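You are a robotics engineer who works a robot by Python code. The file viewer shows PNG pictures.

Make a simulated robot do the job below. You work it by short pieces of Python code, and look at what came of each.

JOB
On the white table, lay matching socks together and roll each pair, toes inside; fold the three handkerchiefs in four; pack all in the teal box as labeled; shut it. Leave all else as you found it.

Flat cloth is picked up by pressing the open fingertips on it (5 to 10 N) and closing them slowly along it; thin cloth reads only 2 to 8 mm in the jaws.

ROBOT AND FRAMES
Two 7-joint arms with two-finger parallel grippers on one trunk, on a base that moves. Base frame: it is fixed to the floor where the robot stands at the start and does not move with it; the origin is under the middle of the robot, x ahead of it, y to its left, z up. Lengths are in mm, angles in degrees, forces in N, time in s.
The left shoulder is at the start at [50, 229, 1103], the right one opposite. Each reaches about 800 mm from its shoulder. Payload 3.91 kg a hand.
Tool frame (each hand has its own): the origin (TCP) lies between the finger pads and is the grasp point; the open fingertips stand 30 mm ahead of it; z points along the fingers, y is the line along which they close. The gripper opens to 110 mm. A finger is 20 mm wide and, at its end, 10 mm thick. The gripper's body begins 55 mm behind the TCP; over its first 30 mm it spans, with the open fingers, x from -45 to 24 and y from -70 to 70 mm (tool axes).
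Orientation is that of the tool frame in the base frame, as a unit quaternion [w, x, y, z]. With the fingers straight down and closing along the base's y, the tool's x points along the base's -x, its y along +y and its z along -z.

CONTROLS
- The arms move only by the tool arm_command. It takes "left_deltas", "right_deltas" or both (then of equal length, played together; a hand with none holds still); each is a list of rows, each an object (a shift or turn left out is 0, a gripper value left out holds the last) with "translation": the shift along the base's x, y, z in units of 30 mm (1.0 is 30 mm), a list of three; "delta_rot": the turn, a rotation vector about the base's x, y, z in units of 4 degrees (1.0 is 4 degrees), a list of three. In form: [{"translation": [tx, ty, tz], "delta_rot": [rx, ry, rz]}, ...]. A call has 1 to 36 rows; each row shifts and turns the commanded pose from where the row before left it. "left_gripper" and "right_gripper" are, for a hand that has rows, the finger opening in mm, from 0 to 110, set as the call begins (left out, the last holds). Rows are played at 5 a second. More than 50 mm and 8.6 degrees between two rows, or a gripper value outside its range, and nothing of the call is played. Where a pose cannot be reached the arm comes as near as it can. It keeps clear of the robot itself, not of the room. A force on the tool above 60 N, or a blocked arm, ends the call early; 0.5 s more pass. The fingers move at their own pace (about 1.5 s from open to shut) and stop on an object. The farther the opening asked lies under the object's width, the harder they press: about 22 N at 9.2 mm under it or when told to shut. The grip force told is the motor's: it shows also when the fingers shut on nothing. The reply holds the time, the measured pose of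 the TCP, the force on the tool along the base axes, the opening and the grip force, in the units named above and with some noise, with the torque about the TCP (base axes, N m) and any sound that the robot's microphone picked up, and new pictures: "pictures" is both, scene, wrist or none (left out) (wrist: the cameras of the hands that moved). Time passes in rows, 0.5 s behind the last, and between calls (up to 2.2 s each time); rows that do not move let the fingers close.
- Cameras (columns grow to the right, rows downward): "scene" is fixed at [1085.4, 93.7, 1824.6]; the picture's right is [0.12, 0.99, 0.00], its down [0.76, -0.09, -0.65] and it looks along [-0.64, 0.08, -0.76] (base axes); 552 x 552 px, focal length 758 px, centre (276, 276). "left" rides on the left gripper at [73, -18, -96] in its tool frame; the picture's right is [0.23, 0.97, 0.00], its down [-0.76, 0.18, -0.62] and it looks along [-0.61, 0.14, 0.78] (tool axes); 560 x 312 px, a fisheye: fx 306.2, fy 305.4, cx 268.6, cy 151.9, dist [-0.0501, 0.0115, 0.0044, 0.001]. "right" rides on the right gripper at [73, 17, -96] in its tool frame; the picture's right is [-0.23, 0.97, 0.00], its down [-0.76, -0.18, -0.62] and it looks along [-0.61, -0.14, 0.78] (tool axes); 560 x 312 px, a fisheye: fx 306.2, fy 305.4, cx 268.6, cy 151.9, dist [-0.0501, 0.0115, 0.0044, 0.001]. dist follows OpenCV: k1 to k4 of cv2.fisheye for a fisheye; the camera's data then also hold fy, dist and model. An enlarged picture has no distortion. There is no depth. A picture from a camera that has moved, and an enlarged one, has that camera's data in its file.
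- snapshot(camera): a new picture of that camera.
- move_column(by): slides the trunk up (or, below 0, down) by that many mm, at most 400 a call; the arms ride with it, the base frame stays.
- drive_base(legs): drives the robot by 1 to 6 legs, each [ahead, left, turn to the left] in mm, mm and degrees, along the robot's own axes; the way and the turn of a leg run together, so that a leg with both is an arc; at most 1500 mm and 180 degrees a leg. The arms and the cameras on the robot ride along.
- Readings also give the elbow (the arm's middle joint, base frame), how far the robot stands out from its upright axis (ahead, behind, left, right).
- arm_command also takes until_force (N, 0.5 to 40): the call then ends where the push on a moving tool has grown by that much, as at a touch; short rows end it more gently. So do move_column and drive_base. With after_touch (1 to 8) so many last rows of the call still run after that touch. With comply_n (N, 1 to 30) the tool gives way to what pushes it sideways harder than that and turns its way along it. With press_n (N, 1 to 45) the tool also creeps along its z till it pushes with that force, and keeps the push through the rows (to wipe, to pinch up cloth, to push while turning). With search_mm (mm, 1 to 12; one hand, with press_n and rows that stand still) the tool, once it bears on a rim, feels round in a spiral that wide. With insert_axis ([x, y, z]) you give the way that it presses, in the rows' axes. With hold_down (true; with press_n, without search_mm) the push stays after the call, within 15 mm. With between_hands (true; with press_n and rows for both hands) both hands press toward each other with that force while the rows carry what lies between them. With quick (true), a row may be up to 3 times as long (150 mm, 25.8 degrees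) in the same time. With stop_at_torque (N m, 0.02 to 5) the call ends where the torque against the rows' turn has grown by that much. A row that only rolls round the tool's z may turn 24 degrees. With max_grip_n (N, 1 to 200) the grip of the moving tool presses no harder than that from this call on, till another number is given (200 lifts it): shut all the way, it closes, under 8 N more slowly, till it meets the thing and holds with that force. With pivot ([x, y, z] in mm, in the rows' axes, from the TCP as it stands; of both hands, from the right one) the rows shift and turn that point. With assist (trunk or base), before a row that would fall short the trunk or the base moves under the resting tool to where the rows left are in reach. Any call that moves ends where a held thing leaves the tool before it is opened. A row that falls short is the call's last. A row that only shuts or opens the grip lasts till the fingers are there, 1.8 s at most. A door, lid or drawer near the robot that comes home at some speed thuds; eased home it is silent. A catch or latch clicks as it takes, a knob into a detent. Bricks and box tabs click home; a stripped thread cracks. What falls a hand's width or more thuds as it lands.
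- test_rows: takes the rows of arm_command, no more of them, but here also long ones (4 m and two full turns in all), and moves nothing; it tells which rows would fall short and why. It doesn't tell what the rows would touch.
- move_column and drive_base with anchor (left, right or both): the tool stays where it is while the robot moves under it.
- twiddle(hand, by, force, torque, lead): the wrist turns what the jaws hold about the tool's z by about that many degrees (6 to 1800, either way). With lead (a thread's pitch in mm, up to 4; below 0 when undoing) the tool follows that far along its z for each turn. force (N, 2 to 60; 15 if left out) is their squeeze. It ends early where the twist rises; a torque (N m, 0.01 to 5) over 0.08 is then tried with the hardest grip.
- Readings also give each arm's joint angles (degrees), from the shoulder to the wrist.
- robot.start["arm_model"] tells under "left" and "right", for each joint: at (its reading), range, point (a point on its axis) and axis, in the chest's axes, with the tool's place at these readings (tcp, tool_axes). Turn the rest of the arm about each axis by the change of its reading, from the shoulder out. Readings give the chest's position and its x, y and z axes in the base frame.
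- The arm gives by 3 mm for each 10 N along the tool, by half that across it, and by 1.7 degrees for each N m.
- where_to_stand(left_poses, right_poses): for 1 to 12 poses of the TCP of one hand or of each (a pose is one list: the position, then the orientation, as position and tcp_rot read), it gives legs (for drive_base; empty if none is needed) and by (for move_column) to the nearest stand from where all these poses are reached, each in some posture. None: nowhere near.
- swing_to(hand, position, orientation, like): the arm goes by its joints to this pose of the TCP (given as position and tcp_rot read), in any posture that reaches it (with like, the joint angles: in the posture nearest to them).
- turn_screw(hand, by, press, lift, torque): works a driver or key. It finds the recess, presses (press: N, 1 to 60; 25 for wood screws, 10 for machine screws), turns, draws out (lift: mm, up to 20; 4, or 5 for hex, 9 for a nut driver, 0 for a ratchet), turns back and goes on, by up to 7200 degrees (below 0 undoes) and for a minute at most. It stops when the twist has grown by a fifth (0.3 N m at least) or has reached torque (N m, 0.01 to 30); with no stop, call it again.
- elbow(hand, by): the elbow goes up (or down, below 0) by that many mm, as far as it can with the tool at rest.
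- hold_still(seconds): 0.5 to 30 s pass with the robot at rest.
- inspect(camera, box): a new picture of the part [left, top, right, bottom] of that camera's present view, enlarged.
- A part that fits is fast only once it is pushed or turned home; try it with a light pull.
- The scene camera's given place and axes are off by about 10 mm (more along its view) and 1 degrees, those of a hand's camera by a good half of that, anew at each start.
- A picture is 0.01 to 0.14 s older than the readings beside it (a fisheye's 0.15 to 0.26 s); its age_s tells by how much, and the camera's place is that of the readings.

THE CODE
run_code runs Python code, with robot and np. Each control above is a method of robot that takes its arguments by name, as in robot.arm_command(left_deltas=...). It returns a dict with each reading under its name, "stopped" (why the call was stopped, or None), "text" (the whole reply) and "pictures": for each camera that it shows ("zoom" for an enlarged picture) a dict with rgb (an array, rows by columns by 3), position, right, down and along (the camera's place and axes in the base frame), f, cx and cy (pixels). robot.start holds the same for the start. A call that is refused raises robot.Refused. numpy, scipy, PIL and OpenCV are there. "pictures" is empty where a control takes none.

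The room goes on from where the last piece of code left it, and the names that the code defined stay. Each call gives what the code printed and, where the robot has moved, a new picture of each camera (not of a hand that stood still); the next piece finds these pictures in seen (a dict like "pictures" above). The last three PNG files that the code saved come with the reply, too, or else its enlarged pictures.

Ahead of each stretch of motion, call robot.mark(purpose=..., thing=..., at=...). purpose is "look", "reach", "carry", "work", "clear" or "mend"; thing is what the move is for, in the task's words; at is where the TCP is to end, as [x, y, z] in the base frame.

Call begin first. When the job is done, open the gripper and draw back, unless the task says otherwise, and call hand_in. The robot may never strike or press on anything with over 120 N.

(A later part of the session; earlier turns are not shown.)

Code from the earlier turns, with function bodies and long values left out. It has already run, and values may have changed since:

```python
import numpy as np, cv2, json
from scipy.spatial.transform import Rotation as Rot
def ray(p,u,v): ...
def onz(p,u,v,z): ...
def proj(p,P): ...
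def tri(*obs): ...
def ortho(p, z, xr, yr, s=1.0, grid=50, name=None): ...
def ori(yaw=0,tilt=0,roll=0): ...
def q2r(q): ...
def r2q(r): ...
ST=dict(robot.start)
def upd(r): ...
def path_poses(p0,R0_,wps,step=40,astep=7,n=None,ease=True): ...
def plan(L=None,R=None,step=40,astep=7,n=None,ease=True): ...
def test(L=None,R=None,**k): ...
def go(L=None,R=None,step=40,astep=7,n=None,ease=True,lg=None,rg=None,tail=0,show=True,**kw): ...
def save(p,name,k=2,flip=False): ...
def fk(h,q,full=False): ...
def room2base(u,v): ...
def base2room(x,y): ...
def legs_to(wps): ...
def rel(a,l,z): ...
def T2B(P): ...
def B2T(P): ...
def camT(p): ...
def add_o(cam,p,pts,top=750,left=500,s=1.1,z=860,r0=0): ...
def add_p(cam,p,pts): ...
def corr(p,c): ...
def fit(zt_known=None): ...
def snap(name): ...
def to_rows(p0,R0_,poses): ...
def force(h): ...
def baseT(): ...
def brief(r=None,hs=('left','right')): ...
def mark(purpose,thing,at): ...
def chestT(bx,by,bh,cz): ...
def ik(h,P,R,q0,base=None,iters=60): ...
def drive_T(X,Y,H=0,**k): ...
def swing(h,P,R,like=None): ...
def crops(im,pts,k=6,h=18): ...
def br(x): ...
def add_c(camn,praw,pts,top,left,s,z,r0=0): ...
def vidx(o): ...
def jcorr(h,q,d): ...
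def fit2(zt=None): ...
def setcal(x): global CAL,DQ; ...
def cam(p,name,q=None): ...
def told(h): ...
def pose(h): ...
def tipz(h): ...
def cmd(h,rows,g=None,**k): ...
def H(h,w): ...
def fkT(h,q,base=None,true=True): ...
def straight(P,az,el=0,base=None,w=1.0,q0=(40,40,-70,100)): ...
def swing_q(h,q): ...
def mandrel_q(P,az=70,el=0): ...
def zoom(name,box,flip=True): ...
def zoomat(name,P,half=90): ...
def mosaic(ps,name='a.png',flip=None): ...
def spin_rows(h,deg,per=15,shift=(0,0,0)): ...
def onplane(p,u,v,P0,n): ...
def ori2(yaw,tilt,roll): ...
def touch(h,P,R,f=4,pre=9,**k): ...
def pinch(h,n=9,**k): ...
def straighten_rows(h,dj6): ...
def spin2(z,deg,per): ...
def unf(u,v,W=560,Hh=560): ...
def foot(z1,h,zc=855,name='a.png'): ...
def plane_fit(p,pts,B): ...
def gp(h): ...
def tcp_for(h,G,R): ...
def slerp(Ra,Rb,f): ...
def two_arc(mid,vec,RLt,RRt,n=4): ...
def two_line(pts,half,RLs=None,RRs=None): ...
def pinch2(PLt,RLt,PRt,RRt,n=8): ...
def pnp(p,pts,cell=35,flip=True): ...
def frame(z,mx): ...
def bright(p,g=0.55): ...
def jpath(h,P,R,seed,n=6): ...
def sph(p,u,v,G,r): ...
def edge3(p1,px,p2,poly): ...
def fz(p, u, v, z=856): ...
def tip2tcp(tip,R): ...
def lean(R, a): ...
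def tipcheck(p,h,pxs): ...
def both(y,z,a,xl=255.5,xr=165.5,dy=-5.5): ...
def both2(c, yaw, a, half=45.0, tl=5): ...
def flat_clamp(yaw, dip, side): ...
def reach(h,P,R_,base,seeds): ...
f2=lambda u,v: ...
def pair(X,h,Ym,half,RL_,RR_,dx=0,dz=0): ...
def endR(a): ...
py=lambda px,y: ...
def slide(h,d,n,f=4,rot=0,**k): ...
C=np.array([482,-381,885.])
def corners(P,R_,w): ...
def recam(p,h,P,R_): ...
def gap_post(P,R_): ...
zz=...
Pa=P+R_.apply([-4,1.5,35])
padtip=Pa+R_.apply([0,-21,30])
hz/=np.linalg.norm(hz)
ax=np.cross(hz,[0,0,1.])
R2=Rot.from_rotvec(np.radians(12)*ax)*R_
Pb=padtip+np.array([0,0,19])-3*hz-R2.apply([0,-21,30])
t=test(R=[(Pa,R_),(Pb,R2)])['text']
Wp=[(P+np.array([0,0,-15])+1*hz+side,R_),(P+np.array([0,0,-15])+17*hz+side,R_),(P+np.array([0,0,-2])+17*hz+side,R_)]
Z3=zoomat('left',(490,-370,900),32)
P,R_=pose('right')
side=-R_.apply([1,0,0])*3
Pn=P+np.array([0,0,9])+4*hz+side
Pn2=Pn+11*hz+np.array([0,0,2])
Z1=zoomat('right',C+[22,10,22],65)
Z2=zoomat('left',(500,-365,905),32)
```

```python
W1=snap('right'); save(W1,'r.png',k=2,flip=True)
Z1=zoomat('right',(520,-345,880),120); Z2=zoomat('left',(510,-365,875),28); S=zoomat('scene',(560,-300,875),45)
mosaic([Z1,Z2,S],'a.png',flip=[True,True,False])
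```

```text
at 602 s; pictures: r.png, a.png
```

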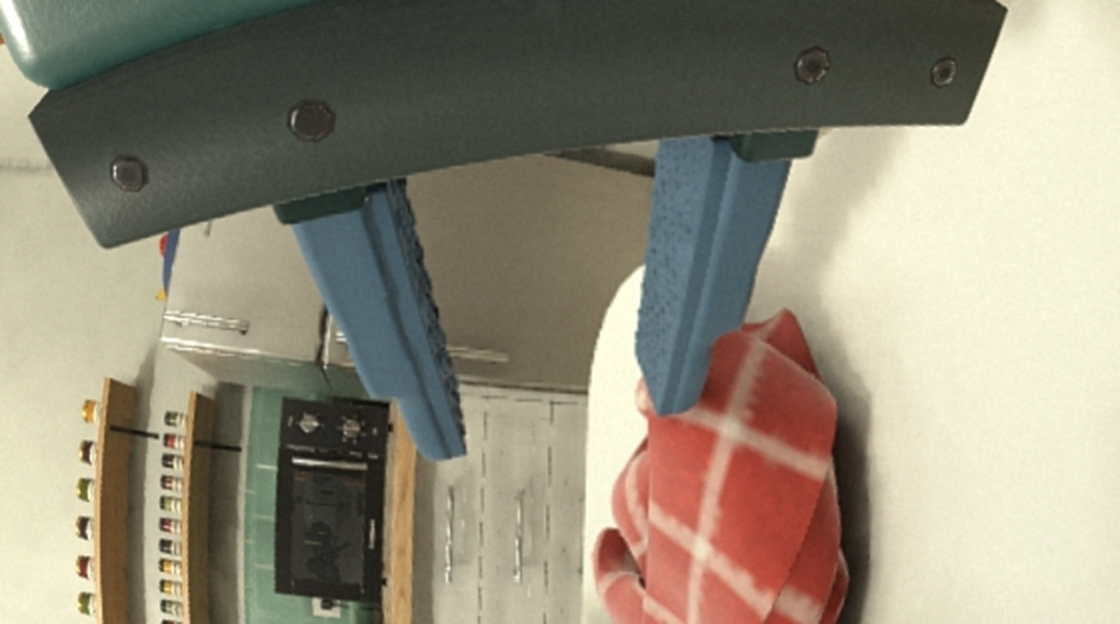

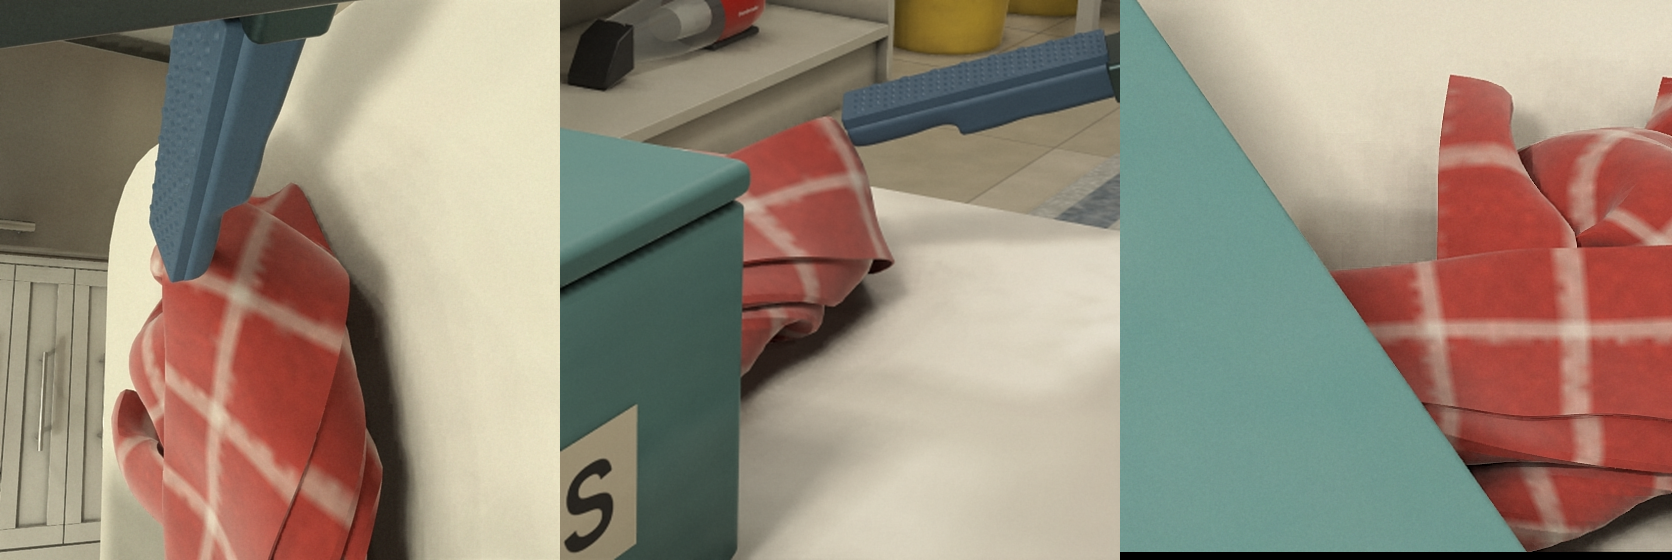

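```python
Ra=ori2(90,0,-25)
P,R_=pose('right')
R=[(P+[-10,5,60],slerp(R_,Ra,0.12)),((490,-330,1020),slerp(R_,Ra,0.6)),(tip2tcp((520,-285,985),Ra),Ra)]
q=np.array(ST['right_joint angles'],float)
for a,Rr in R: 
    q,e,el=ik('right',np.array(a,float),Rr,q); print(np.round(q),round(e,2),np.round(el),gap_post(np.array(a,float),Rr))
t=test(R=R)['text']; print(t)
if 'every row' in t:
    mark('mend','red handkerchief',R[-1][0])
    go(R=R,rg=36,step=25,astep=8,tail=2)
    W1=snap('right'); save(W1,'r.png',k=2,flip=True)
    Z1=zoomat('right',(535,-270,890),95); S=zoomat('scene',(545,-290,880),45)
    mosaic([Z1,S],'a.png',flip=[True,False])
```

```text
[  92.   50. -120.   79.   53.    8.  111.] 0.02 [  89. -565. 1208.] 57.2
[ 112.   28. -147.   66.  -14.   31.  133.] 0.28 [ 142. -472. 1302.] 152.9
[ 111.   11. -147.   58.  -54.   41.  123.] 0.06 [ 170. -383. 1306.] 215.1
27 rows: every row is in reach
every row is in reach
right [ 505.7 -284.5 1009.2] ytr [ 89.1  -0.9 -25.4] F [ 0.6 -0.4  0. ] w 36.3 g 0.1 elb [ 171. -411. 1277.] j [ 105   16 -130   59  -75   48  131]
t 607.6 base [-172.  -107.7   -0.1] chest z 1211.0 stopped None
at 608 s; pictures: scene, right, r.png, a.png
```

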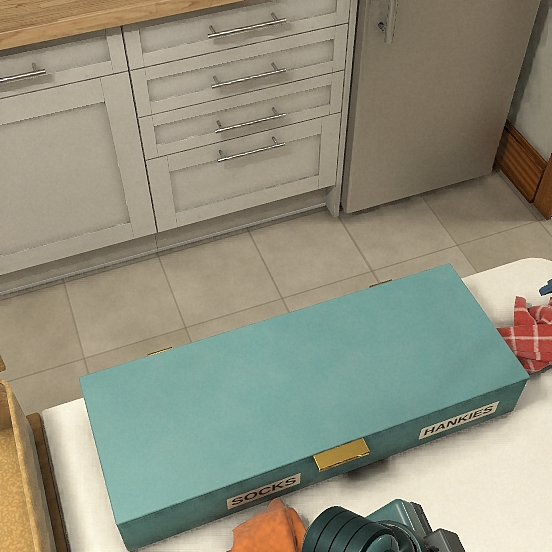

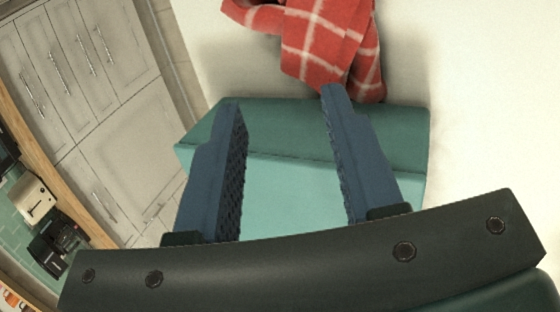

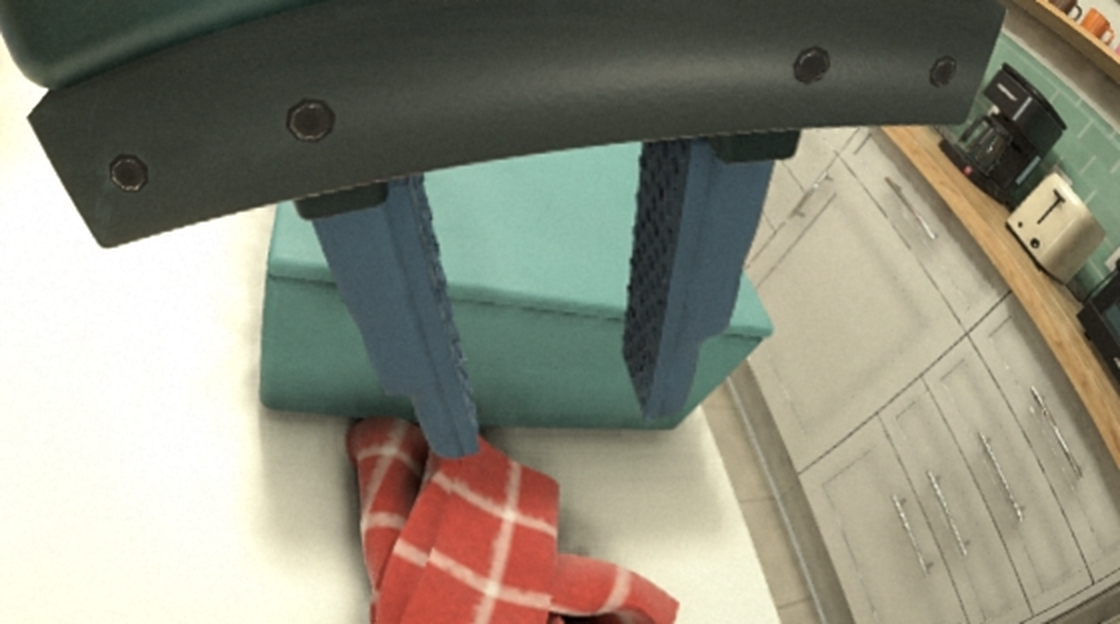

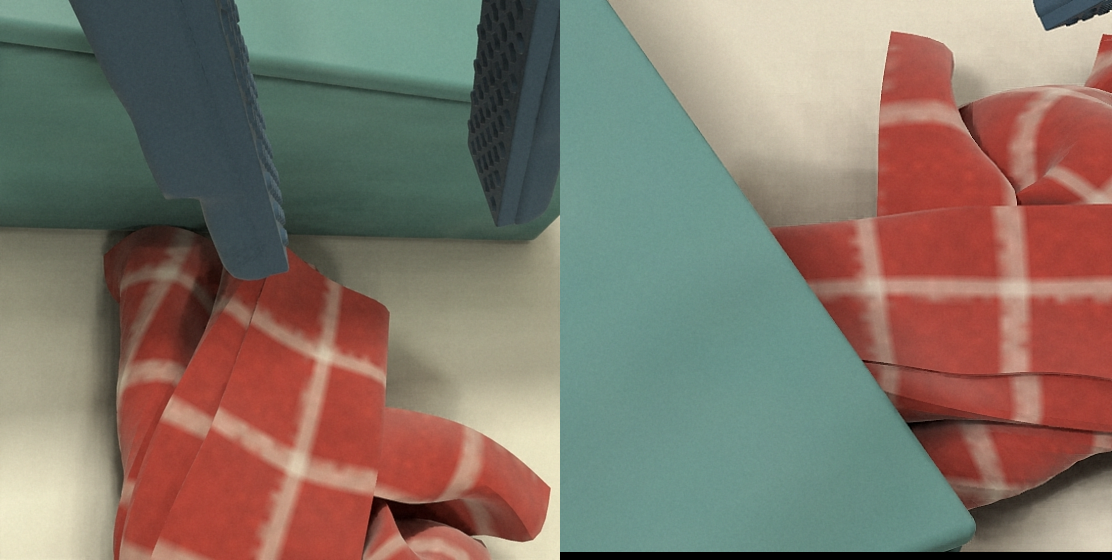

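```python
for a,b in (((385,378),(303,220)),((377,482),(445,207)),((323,357),(312,288)),((295,467),(453,288)),((212,424),(458,375))):
    print(tri((Z1,*unf(*a)),(S,*b)))
for z in (890,900,910): print(np.round(onz(Z1,*unf(388,312),z)),np.round(onz(Z1,*unf(288,248),z-25)))
print(np.round(onz(Z1,*unf(400,237),855)),np.round(onz(Z1,*unf(100,228),855)))
```

```text
(array([ 567.1, -278.8,  879.6]), [2.1, 2.1])
(array([ 553.9, -309.7,  886.7]), [2.0, 2.0])
(array([ 548.5, -270.1,  878.6]), [2.5, 2.5])
(array([ 534. , -301.2,  881.2]), [2.9, 2.9])
(array([ 511.8, -287.4,  881.6]), [2.4, 2.4])
[ 565. -262.  890.] [ 546. -225.  865.]
[ 560. -267.  900.] [ 541. -231.  875.]
[ 554. -271.  910.] [ 537. -236.  885.]
[ 598. -214.  855.] [ 484. -212.  855.]
at 608 s; pictures: none, as the robot has not moved
```

```python
for a,b in (((549,487),(331,32)),((540,540),(391,50)),((472,430),(320,112)),((450,500),(392,115)),((390,408),(318,210))):
    print(tri((Z1,*unf(*a)),(S,*b)))
Z3=zoomat('right',(615,-295,880),45); mosaic([Z3],'a.png',flip=[True])
for tl in (35,45,55):
  for yaw in (0,):
    Ra=ori(yaw,tl); q=np.array([100,16,-125,59,-75,48,170.]) ; 
    for seed in ([100,16,-125,59,-75,48,170.],[100,16,-125,59,105,-48,40.]):
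        q,e,el=ik('right',tip2tcp((612,-297,866),Ra),Ra,np.array(seed),iters=150); print(tl,np.round(q),round(e,2),np.round(el))
    Ra=ori(180,-tl); q,e,el=ik('right',tip2tcp((612,-297,866),Ra),Ra,np.array([100,16,-125,59,-75,48,40.]),iters=150); print('cam up',tl,np.round(q),round(e,2),np.round(el))
```

```text
(array([ 615.8, -318.1,  880.3]), [2.4, 2.4])
(array([ 607.2, -331.3,  878. ]), [1.6, 1.6])
(array([ 591.9, -298.8,  883.5]), [2.8, 2.8])
(array([ 582.8, -316.3,  880.9]), [5.5, 5.5])
(array([ 569.9, -286.6,  875.3]), [3.0, 3.0])
35 [  76.   -3. -147.    3.  -37.   37.  172.] 59.72 [ 173. -312. 1118.]
35 [  77.    2. -114.   12.  102.  -37.   15.] 21.74 [ 178. -329. 1132.]
cam up 35 [  77.    2. -115.   12.  -77.   37.   15.] 21.7 [ 178. -329. 1133.]
45 [  70.   -5. -147.    2.  -35.   29.  172.] 95.6 [ 161. -301. 1089.]
45 [  76.    2. -123.   15.  102.  -25.   24.] 0.28 [ 176. -332. 1124.]
cam up 45 [  76.    2. -123.   15.  -78.   25.   24.] 0.27 [ 176. -332. 1124.]
55 [  82.    5. -147.   32.   56.  -13.   93.] 0.12 [ 182. -352. 1150.]
55 [  80.    7. -138.   32.   54.  -15.   86.] 0.06 [ 180. -360. 1144.]
cam up 55 [  80.    7. -138.   32. -126.   15.   86.] 0.06 [ 180. -360. 1144.]
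at 608 s; pictures: a.png
```

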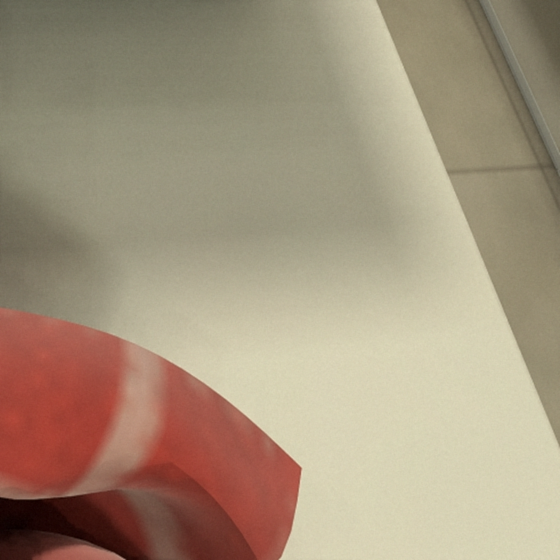

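```python
Ra=ori(172,-26)
tipP=np.array([528,-298,862.])
R=[(tip2tcp(tipP+[-8,-4,85],slerp(pose('right')[1],Ra,0.7)),slerp(pose('right')[1],Ra,0.7)),(tip2tcp(tipP+[0,0,32],Ra),Ra),(tip2tcp(tipP,Ra),Ra)]
corners(R[-1][0],Ra,46)
q=np.array(ST['right_joint angles'],float)
for a,Rr in R: 
    q,e,el=ik('right',np.array(a,float),Rr,q); print(np.round(q),round(e,2),np.round(el))
t=test(R=R)['text']; print(t)
if 'every row' in t:
    mark('reach','red handkerchief',R[-1][0])
    go(R=R[:2],rg=46,step=22,astep=8,tail=1)
    W1=snap('right'); save(W1,'r.png',k=2,flip=True)
```

```text
tip lowest [ 524. -264.  858.] X [515. 541.] Y [-332. -264.]
body lowest [ 461. -218.  919.] X [441. 522.] Y [-365. -218.]
cam lowest [ 528. -288.  978.] X [499. 571.] Y [-348. -285.]
[ 101.   18. -129.   57.  -80.   48.   74.] 0.11 [ 175. -416. 1254.]
[  93.   14. -129.   50.  -83.   45.   49.] 0.01 [ 182. -397. 1215.]
[  89.   12. -129.   46.  -83.   42.   48.] 0.04 [ 183. -389. 1192.]
16 rows: every row is in reach
every row is in reach
right [ 513.6 -296.9  920.5] ytr [172.  -24.9   0.3] F [ 0.3 -0.3  0.3] w 46.2 g 0.1 elb [ 181. -398. 1207.] j [  91   14 -125   49  -84   46   47]
t 610.8 base [-172.  -107.7   -0.1] chest z 1212.0 stopped None
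at 611 s; pictures: scene, right, r.png
```

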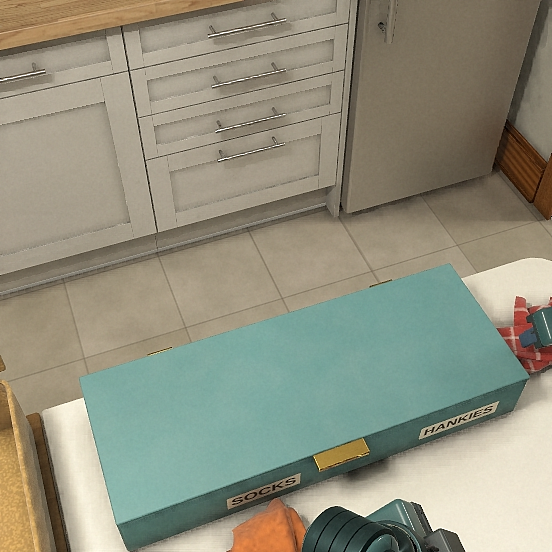

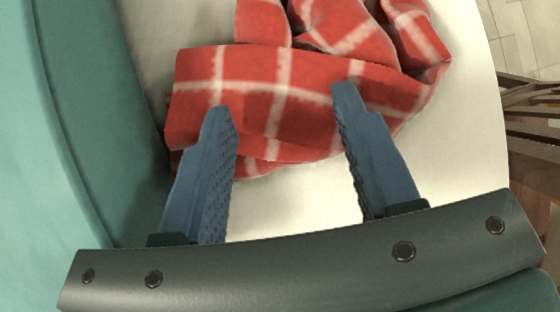

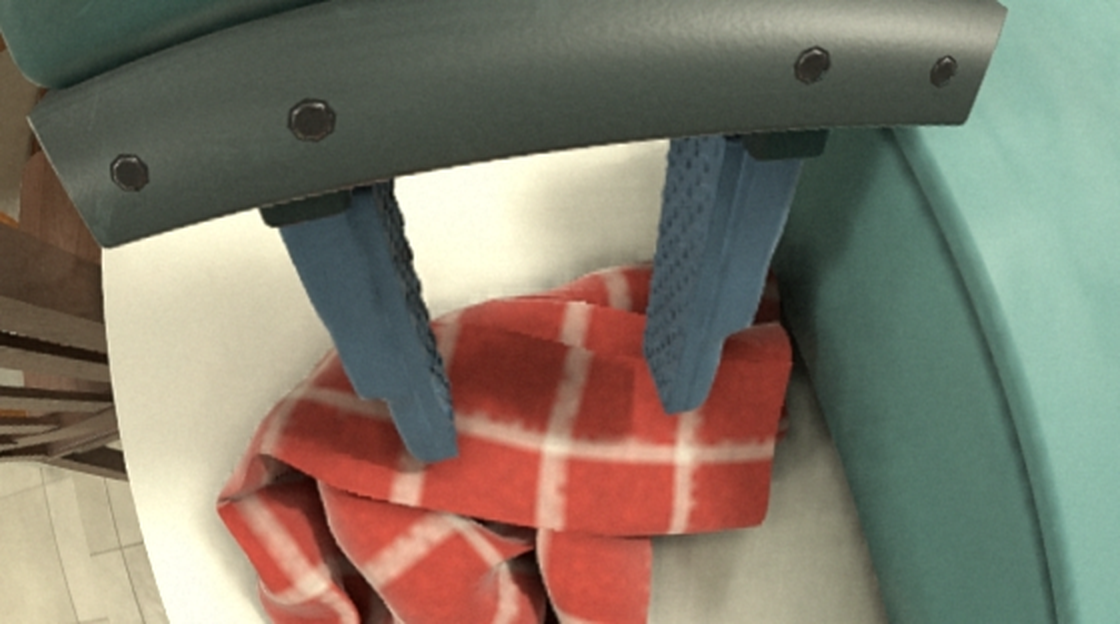

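```python
tipP=np.array([541,-300,863.])
Pp=tip2tcp(tipP,Ra)
print(test(R=[(Pp,Ra)])['text'])
mark('reach','red handkerchief',Pp)
go(R=[(Pp,Ra)],step=8,ease=False,until_force=4)
cmd('right',[{}]*4,press_n=7); brief(hs=('right',))
cmd('right',[{}]*4,g=0,press_n=7); brief(hs=('right',))
W1=snap('right'); save(W1,'r.png',k=2,flip=True)
```

```text
2 rows: every row is in reach
every row is in reach
right [ 527.2 -297.8  889.4] ytr [171.8 -25.7   0. ] F [ 0.1 -0.3  0.5] w 46.2 g 0.0 elb [ 183. -377. 1174.] j [  85   10 -123   38  -83   44   42]
t 612.6 base [-172.  -107.7   -0.1] chest z 1212.0 stopped None
right [ 529.4 -299.1  887.1] ytr [171.8 -26.    0. ] F [-1.4 -0.1  6.4] w 46.2 g 0.0 elb [ 182. -373. 1169.] j [  84   10 -122   35  -83   44   40]
t 613.7 base [-172.  -107.7   -0.1] chest z 1212.0 stopped None
right [ 532.2 -298.7  887.3] ytr [171.7 -26.4  -0.3] F [0.  0.6 7.4] w 3.8 g 22.0 elb [ 182. -371. 1167.] j [  84    9 -122   34  -82   44   39]
t 616.4 base [-172.  -107.7   -0.1] chest z 1211.9 stopped None
at 616 s; pictures: scene, right, r.png
```

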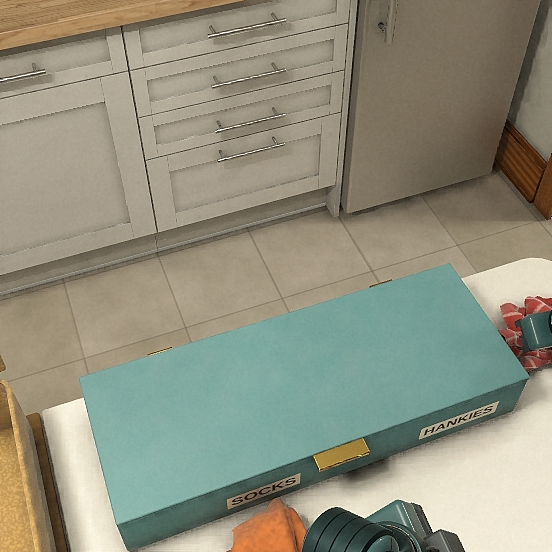

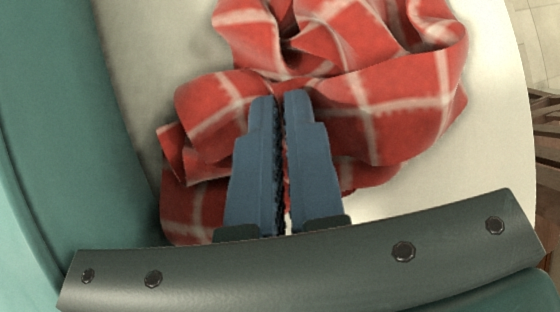

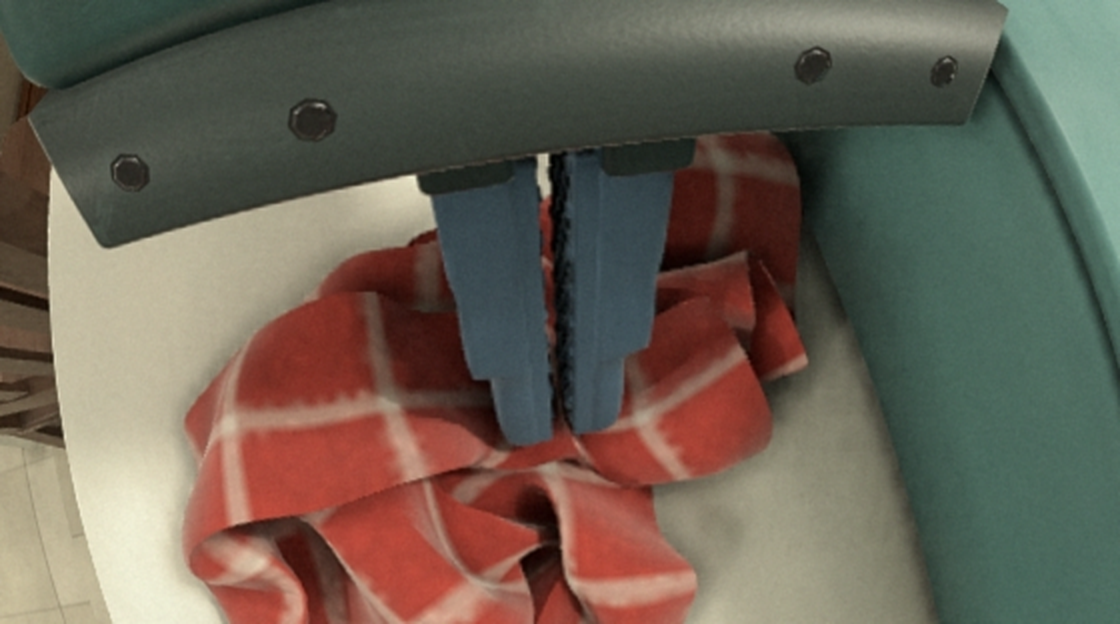

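```python
P,R_=pose('right')
R=[(P+[-10,-5,60],R_),((440,-290,1080),ori(172,-20)),((330,-250,1200),ori(175,-8)),((265,-220,1250),ori(178,0))]
L=[((215,20,1045),ori(-85,52))]
t=test(L=L,R=R)['text']; print(t)
if 'every row' in t:
    mark('work','red handkerchief',R[-1][0])
    go(L=L,R=R,lg=60,step=30,tail=5)
    W2=snap('left'); save(W2,'l.png',k=2,flip=True)
    Z1=zoomat('right',(265,-220,1080),80); Z2=zoomat('left',(265,-220,1040),110)
    mosaic([Z1,Z2],'a.png',flip=[True,True])
```

```text
15 rows: every row is in reach
every row is in reach
left [ 216.6   19.9 1044.2] ytr [-84.9  51.9   0. ] F [ 0.1  0.4 -0.5] w 59.8 g 0.1 elb [  -1.  360. 1057.] j [ 34  53 -31 122 -82  70 142]
right [ 264.7 -219.1 1247. ] ytr [178.6   0.1  -0.1] F [ 0.  -0.4  0. ] w 2.1 g 21.5 elb [  89. -460. 1402.] j [ 133   27 -109   89  -52   93   58]
t 621.3 base [-172.  -107.7   -0.1] chest z 1211.2 stopped None
at 623 s; pictures: scene, right, left, l.png, a.png
```

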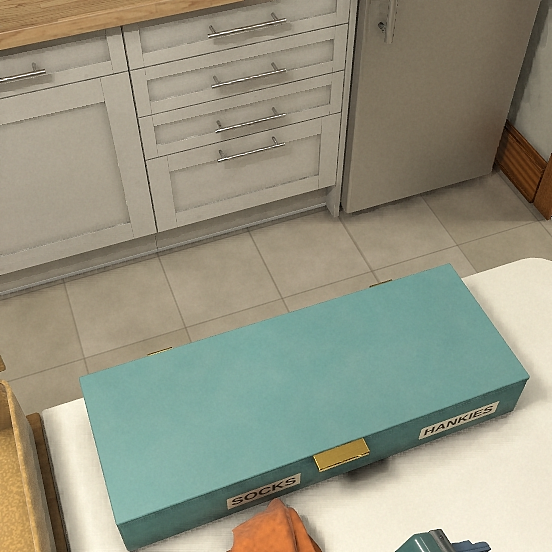

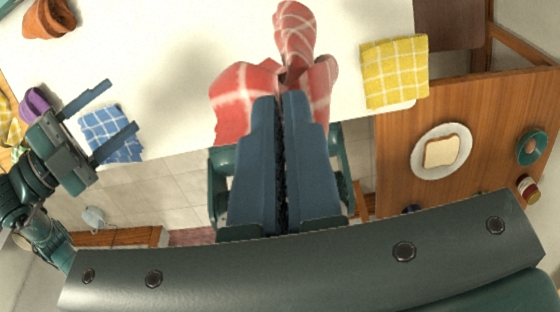

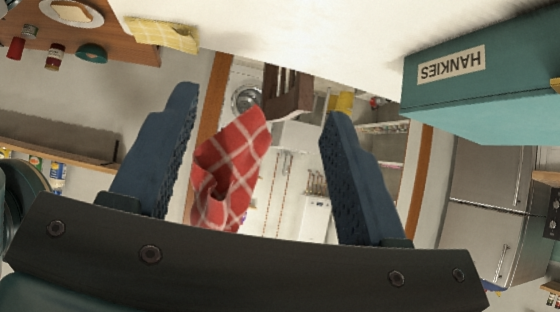

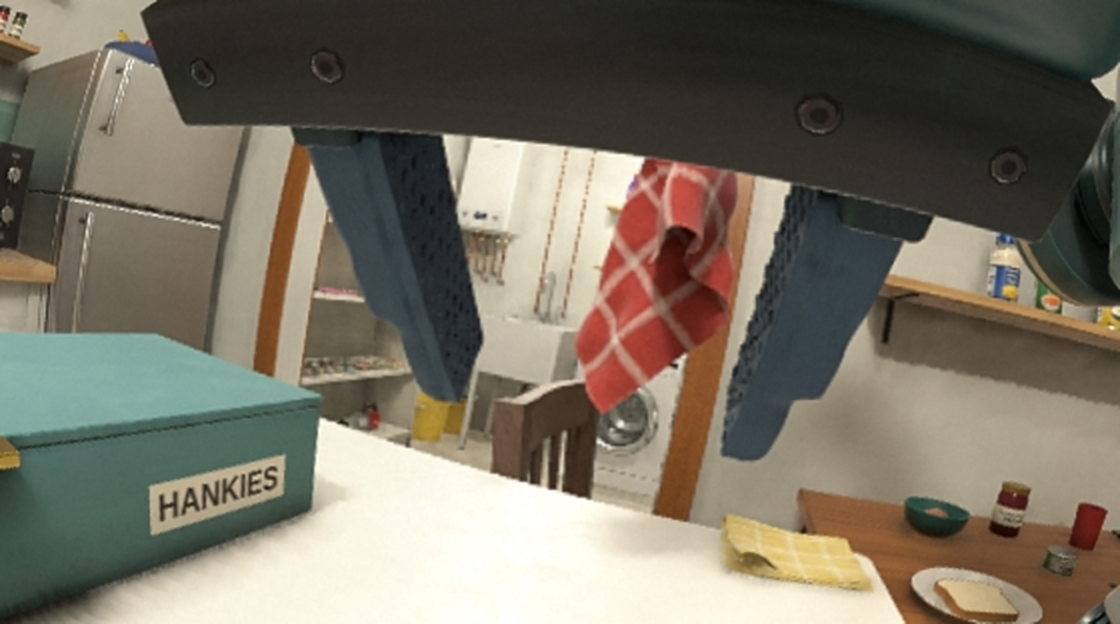

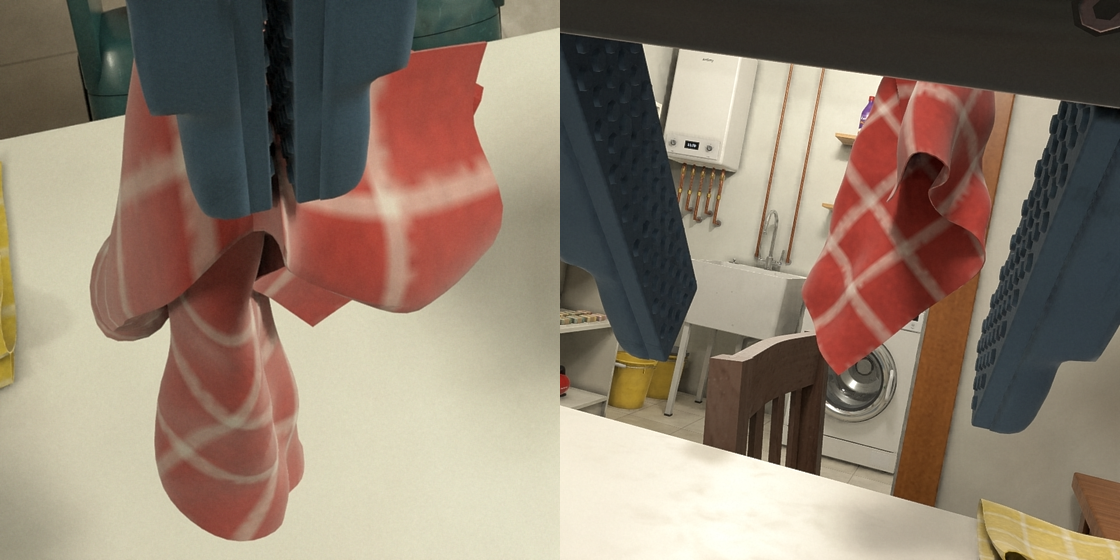

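```python
L=[((215,-20,1070),ori(-80,72))]
print(test(L=L)['text'])
mark('reach','red handkerchief',L[-1][0])
go(L=L,step=25,astep=6,tail=2)
W2=snap('left'); save(W2,'l.png',k=2,flip=True)
Z2=zoomat('left',(268,-215,1120),115); Z3=zoomat('left',(268,-200,1160),55)
mosaic([Z2,Z3],'a.png',flip=[True,True])
```

```text
5 rows: every row is in reach
every row is in reach
left [ 215.4  -19.4 1069.6] ytr [-81.4  71.8   1.1] F [-0.2  0.5 -0.9] w 59.8 g 0.0 elb [ -23.  345. 1022.] j [ 23  48 -26 124 -79  53 138]
t 624.7 base [-172.  -107.7   -0.1] chest z 1211.2 stopped None
at 625 s; pictures: scene, left, l.png, a.png
```

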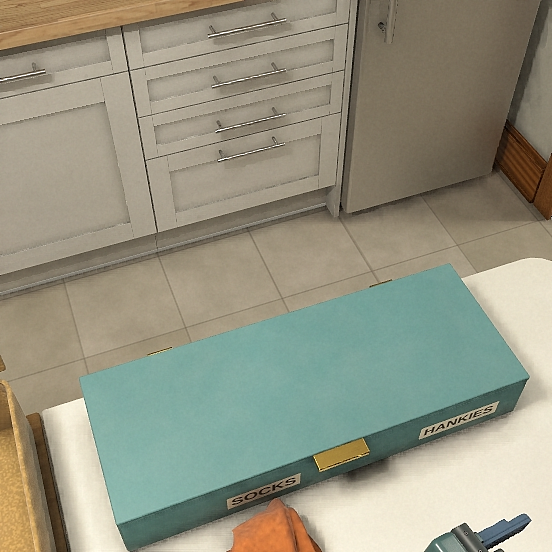

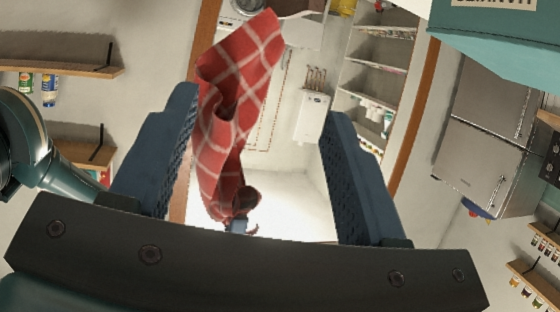

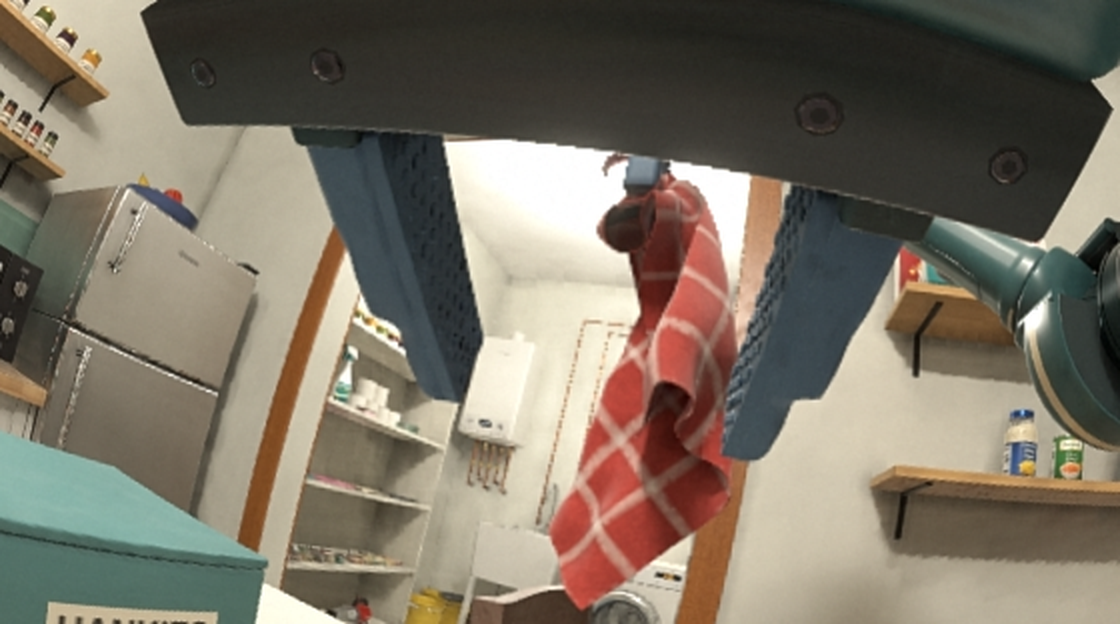

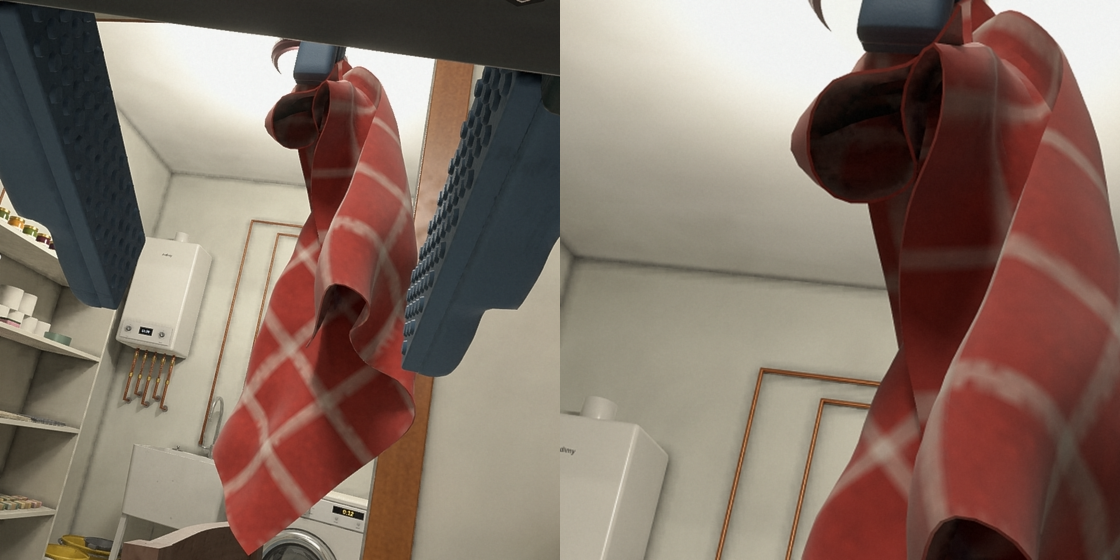

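```python
Wn=snap('left')
A=recam(Wn,'left',np.array([216.6,19.9,1044.2]),ori(-84.9,51.9,0))
print(tri((A,*f2(603,413)),(Z2,*unf(249,556))))
for y in (-190,-215,-240): print([np.round(onplane(Z2,*unf(*px),np.array([0,y,0.]),np.array([0,1.,0]))) for px in [(249,556),(214,455),(330,490),(410,425),(265,452)]])
for px in [(245,540),(157,440),(300,480)]: print([np.round(onz(Z1,*unf(*px),z)) for z in (1010,1040,1070)])
Rr=ori(268,0); R=[((265,-220,1290),ori(223,0)),((262,-215,1325),Rr)]
L=[((235,-40,1075),ori(-82,100))]
print(test(L=L+[((250,-140,1075),ori(-82,120))],R=R)['text'])
q=np.array(ST['left_joint angles'],float)
for a,Rr_ in L+[((250,-140,1075),ori(-82,120))]: 
    q,e,el=ik('left',np.array(a,float),Rr_,q); print(np.round(q),round(e,2),np.round(el))
```

```text
(array([ 268.4, -294.5,  978.2]), [0.5, 0.5])
[array([ 245., -190.,  992.]), array([ 269., -190., 1026.]), array([ 218., -190., 1023.]), array([ 190., -190., 1054.]), array([ 247., -190., 1031.])]
[array([ 251., -215.,  989.]), array([ 276., -215., 1025.]), array([ 221., -215., 1022.]), array([ 191., -215., 1056.]), array([ 253., -215., 1032.])]
[array([ 256., -240.,  985.]), array([ 284., -240., 1025.]), array([ 224., -240., 1022.]), array([ 192., -240., 1058.]), array([ 259., -240., 1032.])]
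[array([ 274., -236., 1010.]), array([ 279., -235., 1040.]), array([ 285., -235., 1070.])]
[array([ 237., -258., 1010.]), array([ 246., -256., 1040.]), array([ 255., -254., 1070.])]
[array([ 261., -214., 1010.]), array([ 268., -216., 1040.]), array([ 275., -218., 1070.])]
16 rows: every row is in reach
every row is in reach
[ 12.  31. -19. 113. -58.  52. 108.] 0.22 [-47. 276. 952.]
[ 12.   6. -24.  98. -53.  53.  89.] 0.05 [-38. 148. 913.]
at 625 s; pictures: scene
```

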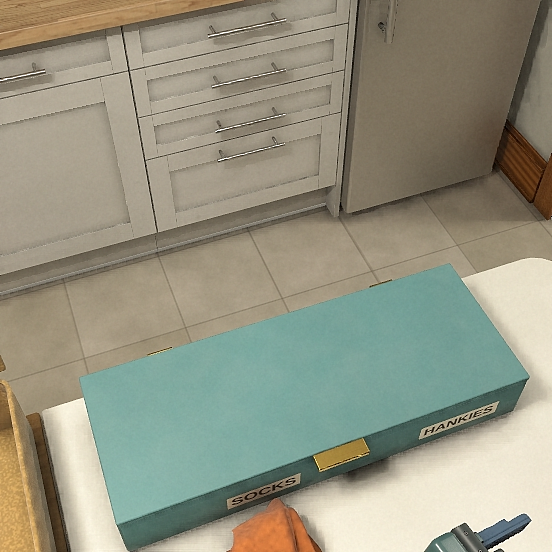

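```python
R=[((255,-220,1305),ori(223,0)),((240,-215,1355),ori(268,0))]
L=[((245,-60,1105),ori(-85,98))]
t=test(L=L,R=R)['text']; print(t)
q=np.array(ST['right_joint angles'],float)
for a,Rr_ in R: 
    q,e,el=ik('right',np.array(a,float),Rr_,q); print(np.round(q),round(e,2),np.round(el))
if 'every row' in t:
    mark('reach','red handkerchief',L[-1][0])
    go(L=L,R=R,lg=36,step=25,astep=7,tail=5)
    W2=snap('left'); save(W2,'l.png',k=2,flip=True)
    Z1=zoomat('right',(268,-215,1110),55); Z2=zoomat('left',(268,-215,1125),80)
    mosaic([Z1,Z2],'a.png',flip=[True,True])
```

```text
16 rows: every row is in reach
every row is in reach
[ 133.   26. -100.   82.  -52.  105.   15.] 0.0 [  89. -454. 1406.]
[135.  23. -94.  75. -51. 113. -29.] 0.32 [  85. -440. 1418.]
left [ 246.1  -59.6 1103.2] ytr [  92.6   82.2 -177.3] F [-0.7  0.6 -0.2] w 35.7 g 0.0 elb [-11. 261. 958.] j [ 20  28 -22 112 -63  54 117]
right [ 238.9 -214.6 1354.7] ytr [-92.    0.4  -0.5] F [ 0.1 -0.2  0.1] w 2.1 g 22.3 elb [  67. -433. 1437.] j [ 141   21 -104   75  -46  108  -33]
t 629.0 base [-172.  -107.7   -0.1] chest z 1211.4 stopped None
at 629 s; pictures: scene, right, left, l.png, a.png
```

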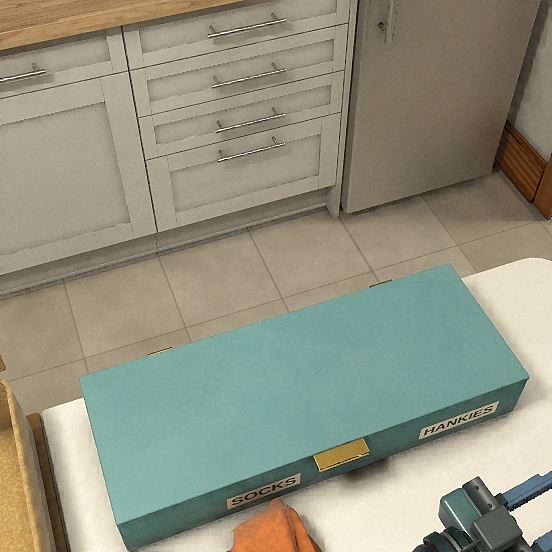

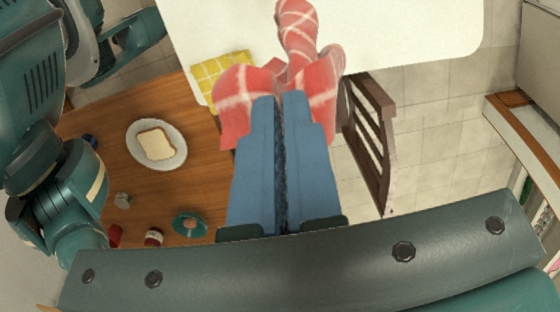

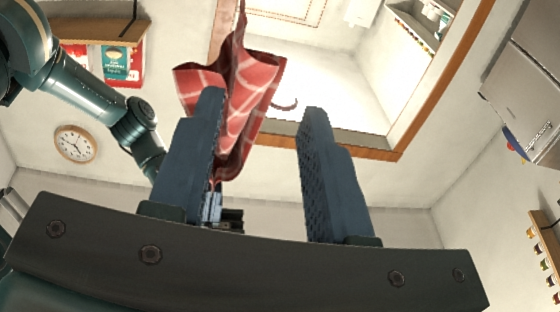

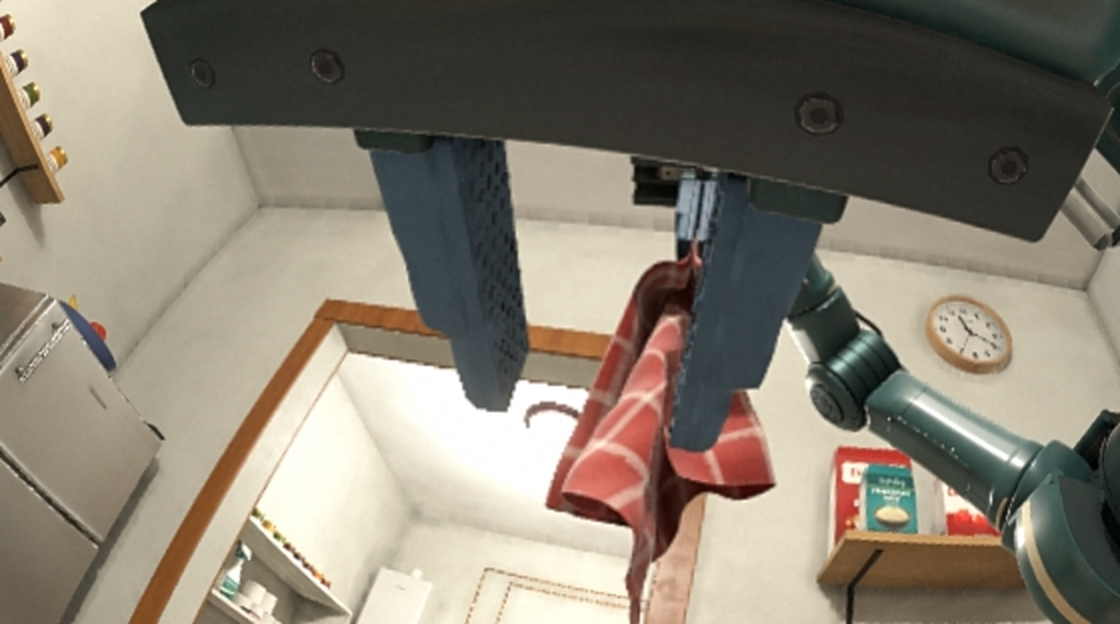

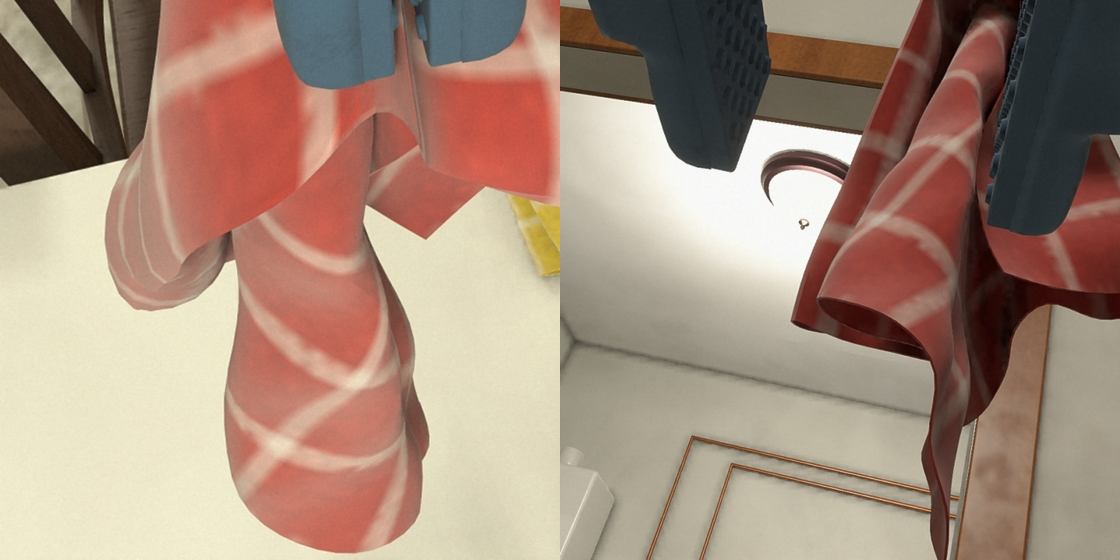

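```python
def carry_cam(p,P0,R0,P1,R1):
    d=dict(p); M=R1*R0.inv(); d['position']=P1+M.apply(np.array(p['position'])-P0)
    for k in ('right','down','along'): d[k]=M.apply(np.array(p[k]))
    return d
Bv=recam(W2,'left',np.array([215.4,-19.4,1069.6]),ori(-81.4,71.8,1.1))
P1,R1=pose('right')
Bv=carry_cam(Bv,np.array([264.7,-219.1,1247.]),ori(178.6,0.1,-0.1),P1,R1)
C,e=tri((Bv,*f2(582,610)),(W2,*f2(634,630))); print(C,e)
def edge3f(p1,px,p2,poly):
    best=None
    for i in range(len(poly)-1):
        for f in np.linspace(0,1,20):
            q=np.array(poly[i])*(1-f)+np.array(poly[i+1])*f
            r=tri((p1,*f2(*px)),(p2,*f2(*q)))
            if best is None or max(r[1])<best[0]: best=(max(r[1]),np.round(r[0]),np.round(q))
    return best
near=[(634,640),(632,600),(626,580),(633,550),(632,528),(610,505),(580,493),(563,495)]
far=[(634,640),(642,590),(652,560),(670,542),(678,520),(695,492)]
for px in [(566,590),(558,560),(550,535)]: print('near',edge3f(Bv,px,W2,near))
for px in [(620,585),(660,555),(700,530),(727,505)]: print('far',edge3f(Bv,px,W2,far))
```

```text
[ 236.  -230.2 1097.3] [1.2, 1.2]
near (0.2, array([ 238., -219., 1105.]), array([632., 608.]))
near (0.0, array([ 243., -210., 1119.]), array([629., 569.]))
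near (0.0, array([ 244., -203., 1131.]), array([632., 535.]))
far (0.0, array([ 237., -246., 1114.]), array([639., 611.]))
far (0.1, array([ 238., -263., 1133.]), array([643., 587.]))
far (0.1, array([ 238., -280., 1149.]), array([648., 571.]))
far (0.1, array([ 236., -291., 1164.]), array([656., 556.]))
at 629 s; pictures: none, as the robot has not moved
```

```python
zb=np.array([0.0,-np.cos(np.radians(26)),np.sin(np.radians(26))]); eu=np.array([0.13,0.44,0.89]); eu-=(eu@zb)*zb; eu/=np.linalg.norm(eu)
Rc=frame(zb,eu); tipC=C+17*np.array([0.12,-0.05,0.99])+7*zb
Pc=tipC-30*zb; Ppre=Pc-45*zb
corners(Ppre,Rc,30)
q=np.array(ST['left_joint angles'],float)
for a in (Ppre,Pc):
    q,e,el=ik('left',a,Rc,q); print(np.round(q),round(e,2),np.round(el), 'wrist',np.round(a-235*zb))
print(test(L=[(Ppre,Rc),(Pc,Rc)])['text'])
```

```text
tip lowest [ 262. -203. 1086.] X [212. 264.] Y [-203. -191.]
body lowest [ 304. -135. 1031.] X [166. 313.] Y [-135.  -97.]
cam lowest [ 270. -103.  937.] X [215. 276.] Y [-148.  -79.]
[ 17.   6. -29.  97. -57.  54. 103.] 0.02 [-13. 146. 921.] wrist [238.  41. 981.]
[ 20.   2. -32.  96. -60.  50. 105.] 0.02 [  3. 122. 927.] wrist [ 238.    1. 1001.]
6 rows: every row is in reach
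every row is in reach
at 629 s; pictures: scene
```

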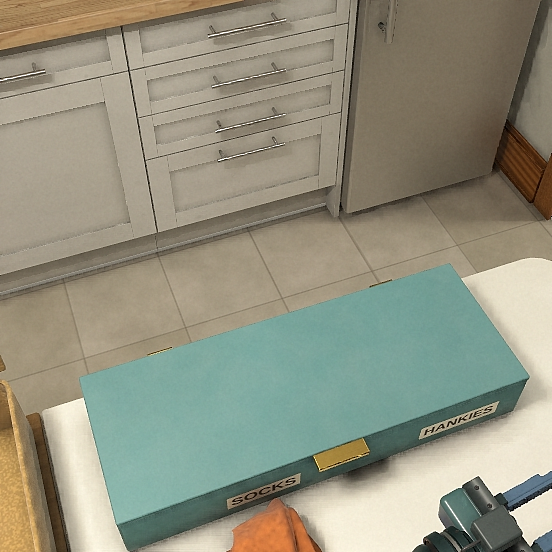

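```python
mark('reach','red handkerchief',pose('left')[0])
r=robot.elbow(hand='left',by=140); upd(r); brief(hs=('left',))
q=np.array(ST['left_joint angles'],float)
for a in (Ppre,Pc):
    q,e,el=ik('left',a,Rc,q); print(np.round(q),round(e,2),np.round(el))
print(test(L=[(Ppre,Rc),(Pc,Rc)])['text'])
```

```text
left [ 247.4  -59.3 1103.6] ytr [ 96.8  82.3 178.7] F [-0.7  0.6 -0.3] w 35.7 g 0.0 elb [  39.  357. 1091.] j [ 51  53 -67 112  -8  33  76]
t 630.8 base [-172.  -107.7   -0.1] chest z 1210.7 stopped None
[ 40.  28. -64.  97.  -2.  38.  65.] 0.03 [  68.  249. 1000.]
[ 43.  22. -65.  96.  -3.  33.  66.] 0.02 [  86.  219. 1001.]
6 rows: every row is in reach
every row is in reach
at 631 s; pictures: scene
```

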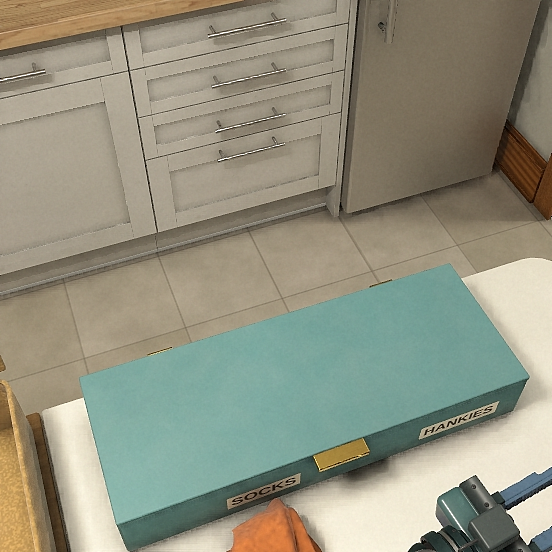

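```python
mark('reach','red handkerchief',Ppre)
Z0=W2
go(L=[(Ppre,Rc)],lg=30,step=22,astep=5,tail=2)
Z2=zoomat('left',C+[0,0,12],70); W2=snap('left'); save(W2,'l.png',k=2,flip=True)
mosaic([Z2],'a.png',flip=[True])
```

```text
left [ 238.8 -169.9 1082.8] ytr [  73.    62.8 -164.5] F [-0.9  0.6  0.5] w 29.8 g 0.1 elb [ 67. 245. 999.] j [ 40  27 -64  97  -3  39  66]
t 632.8 base [-172.  -107.7   -0.1] chest z 1210.7 stopped None
at 633 s; pictures: scene, left, l.png, a.png
```

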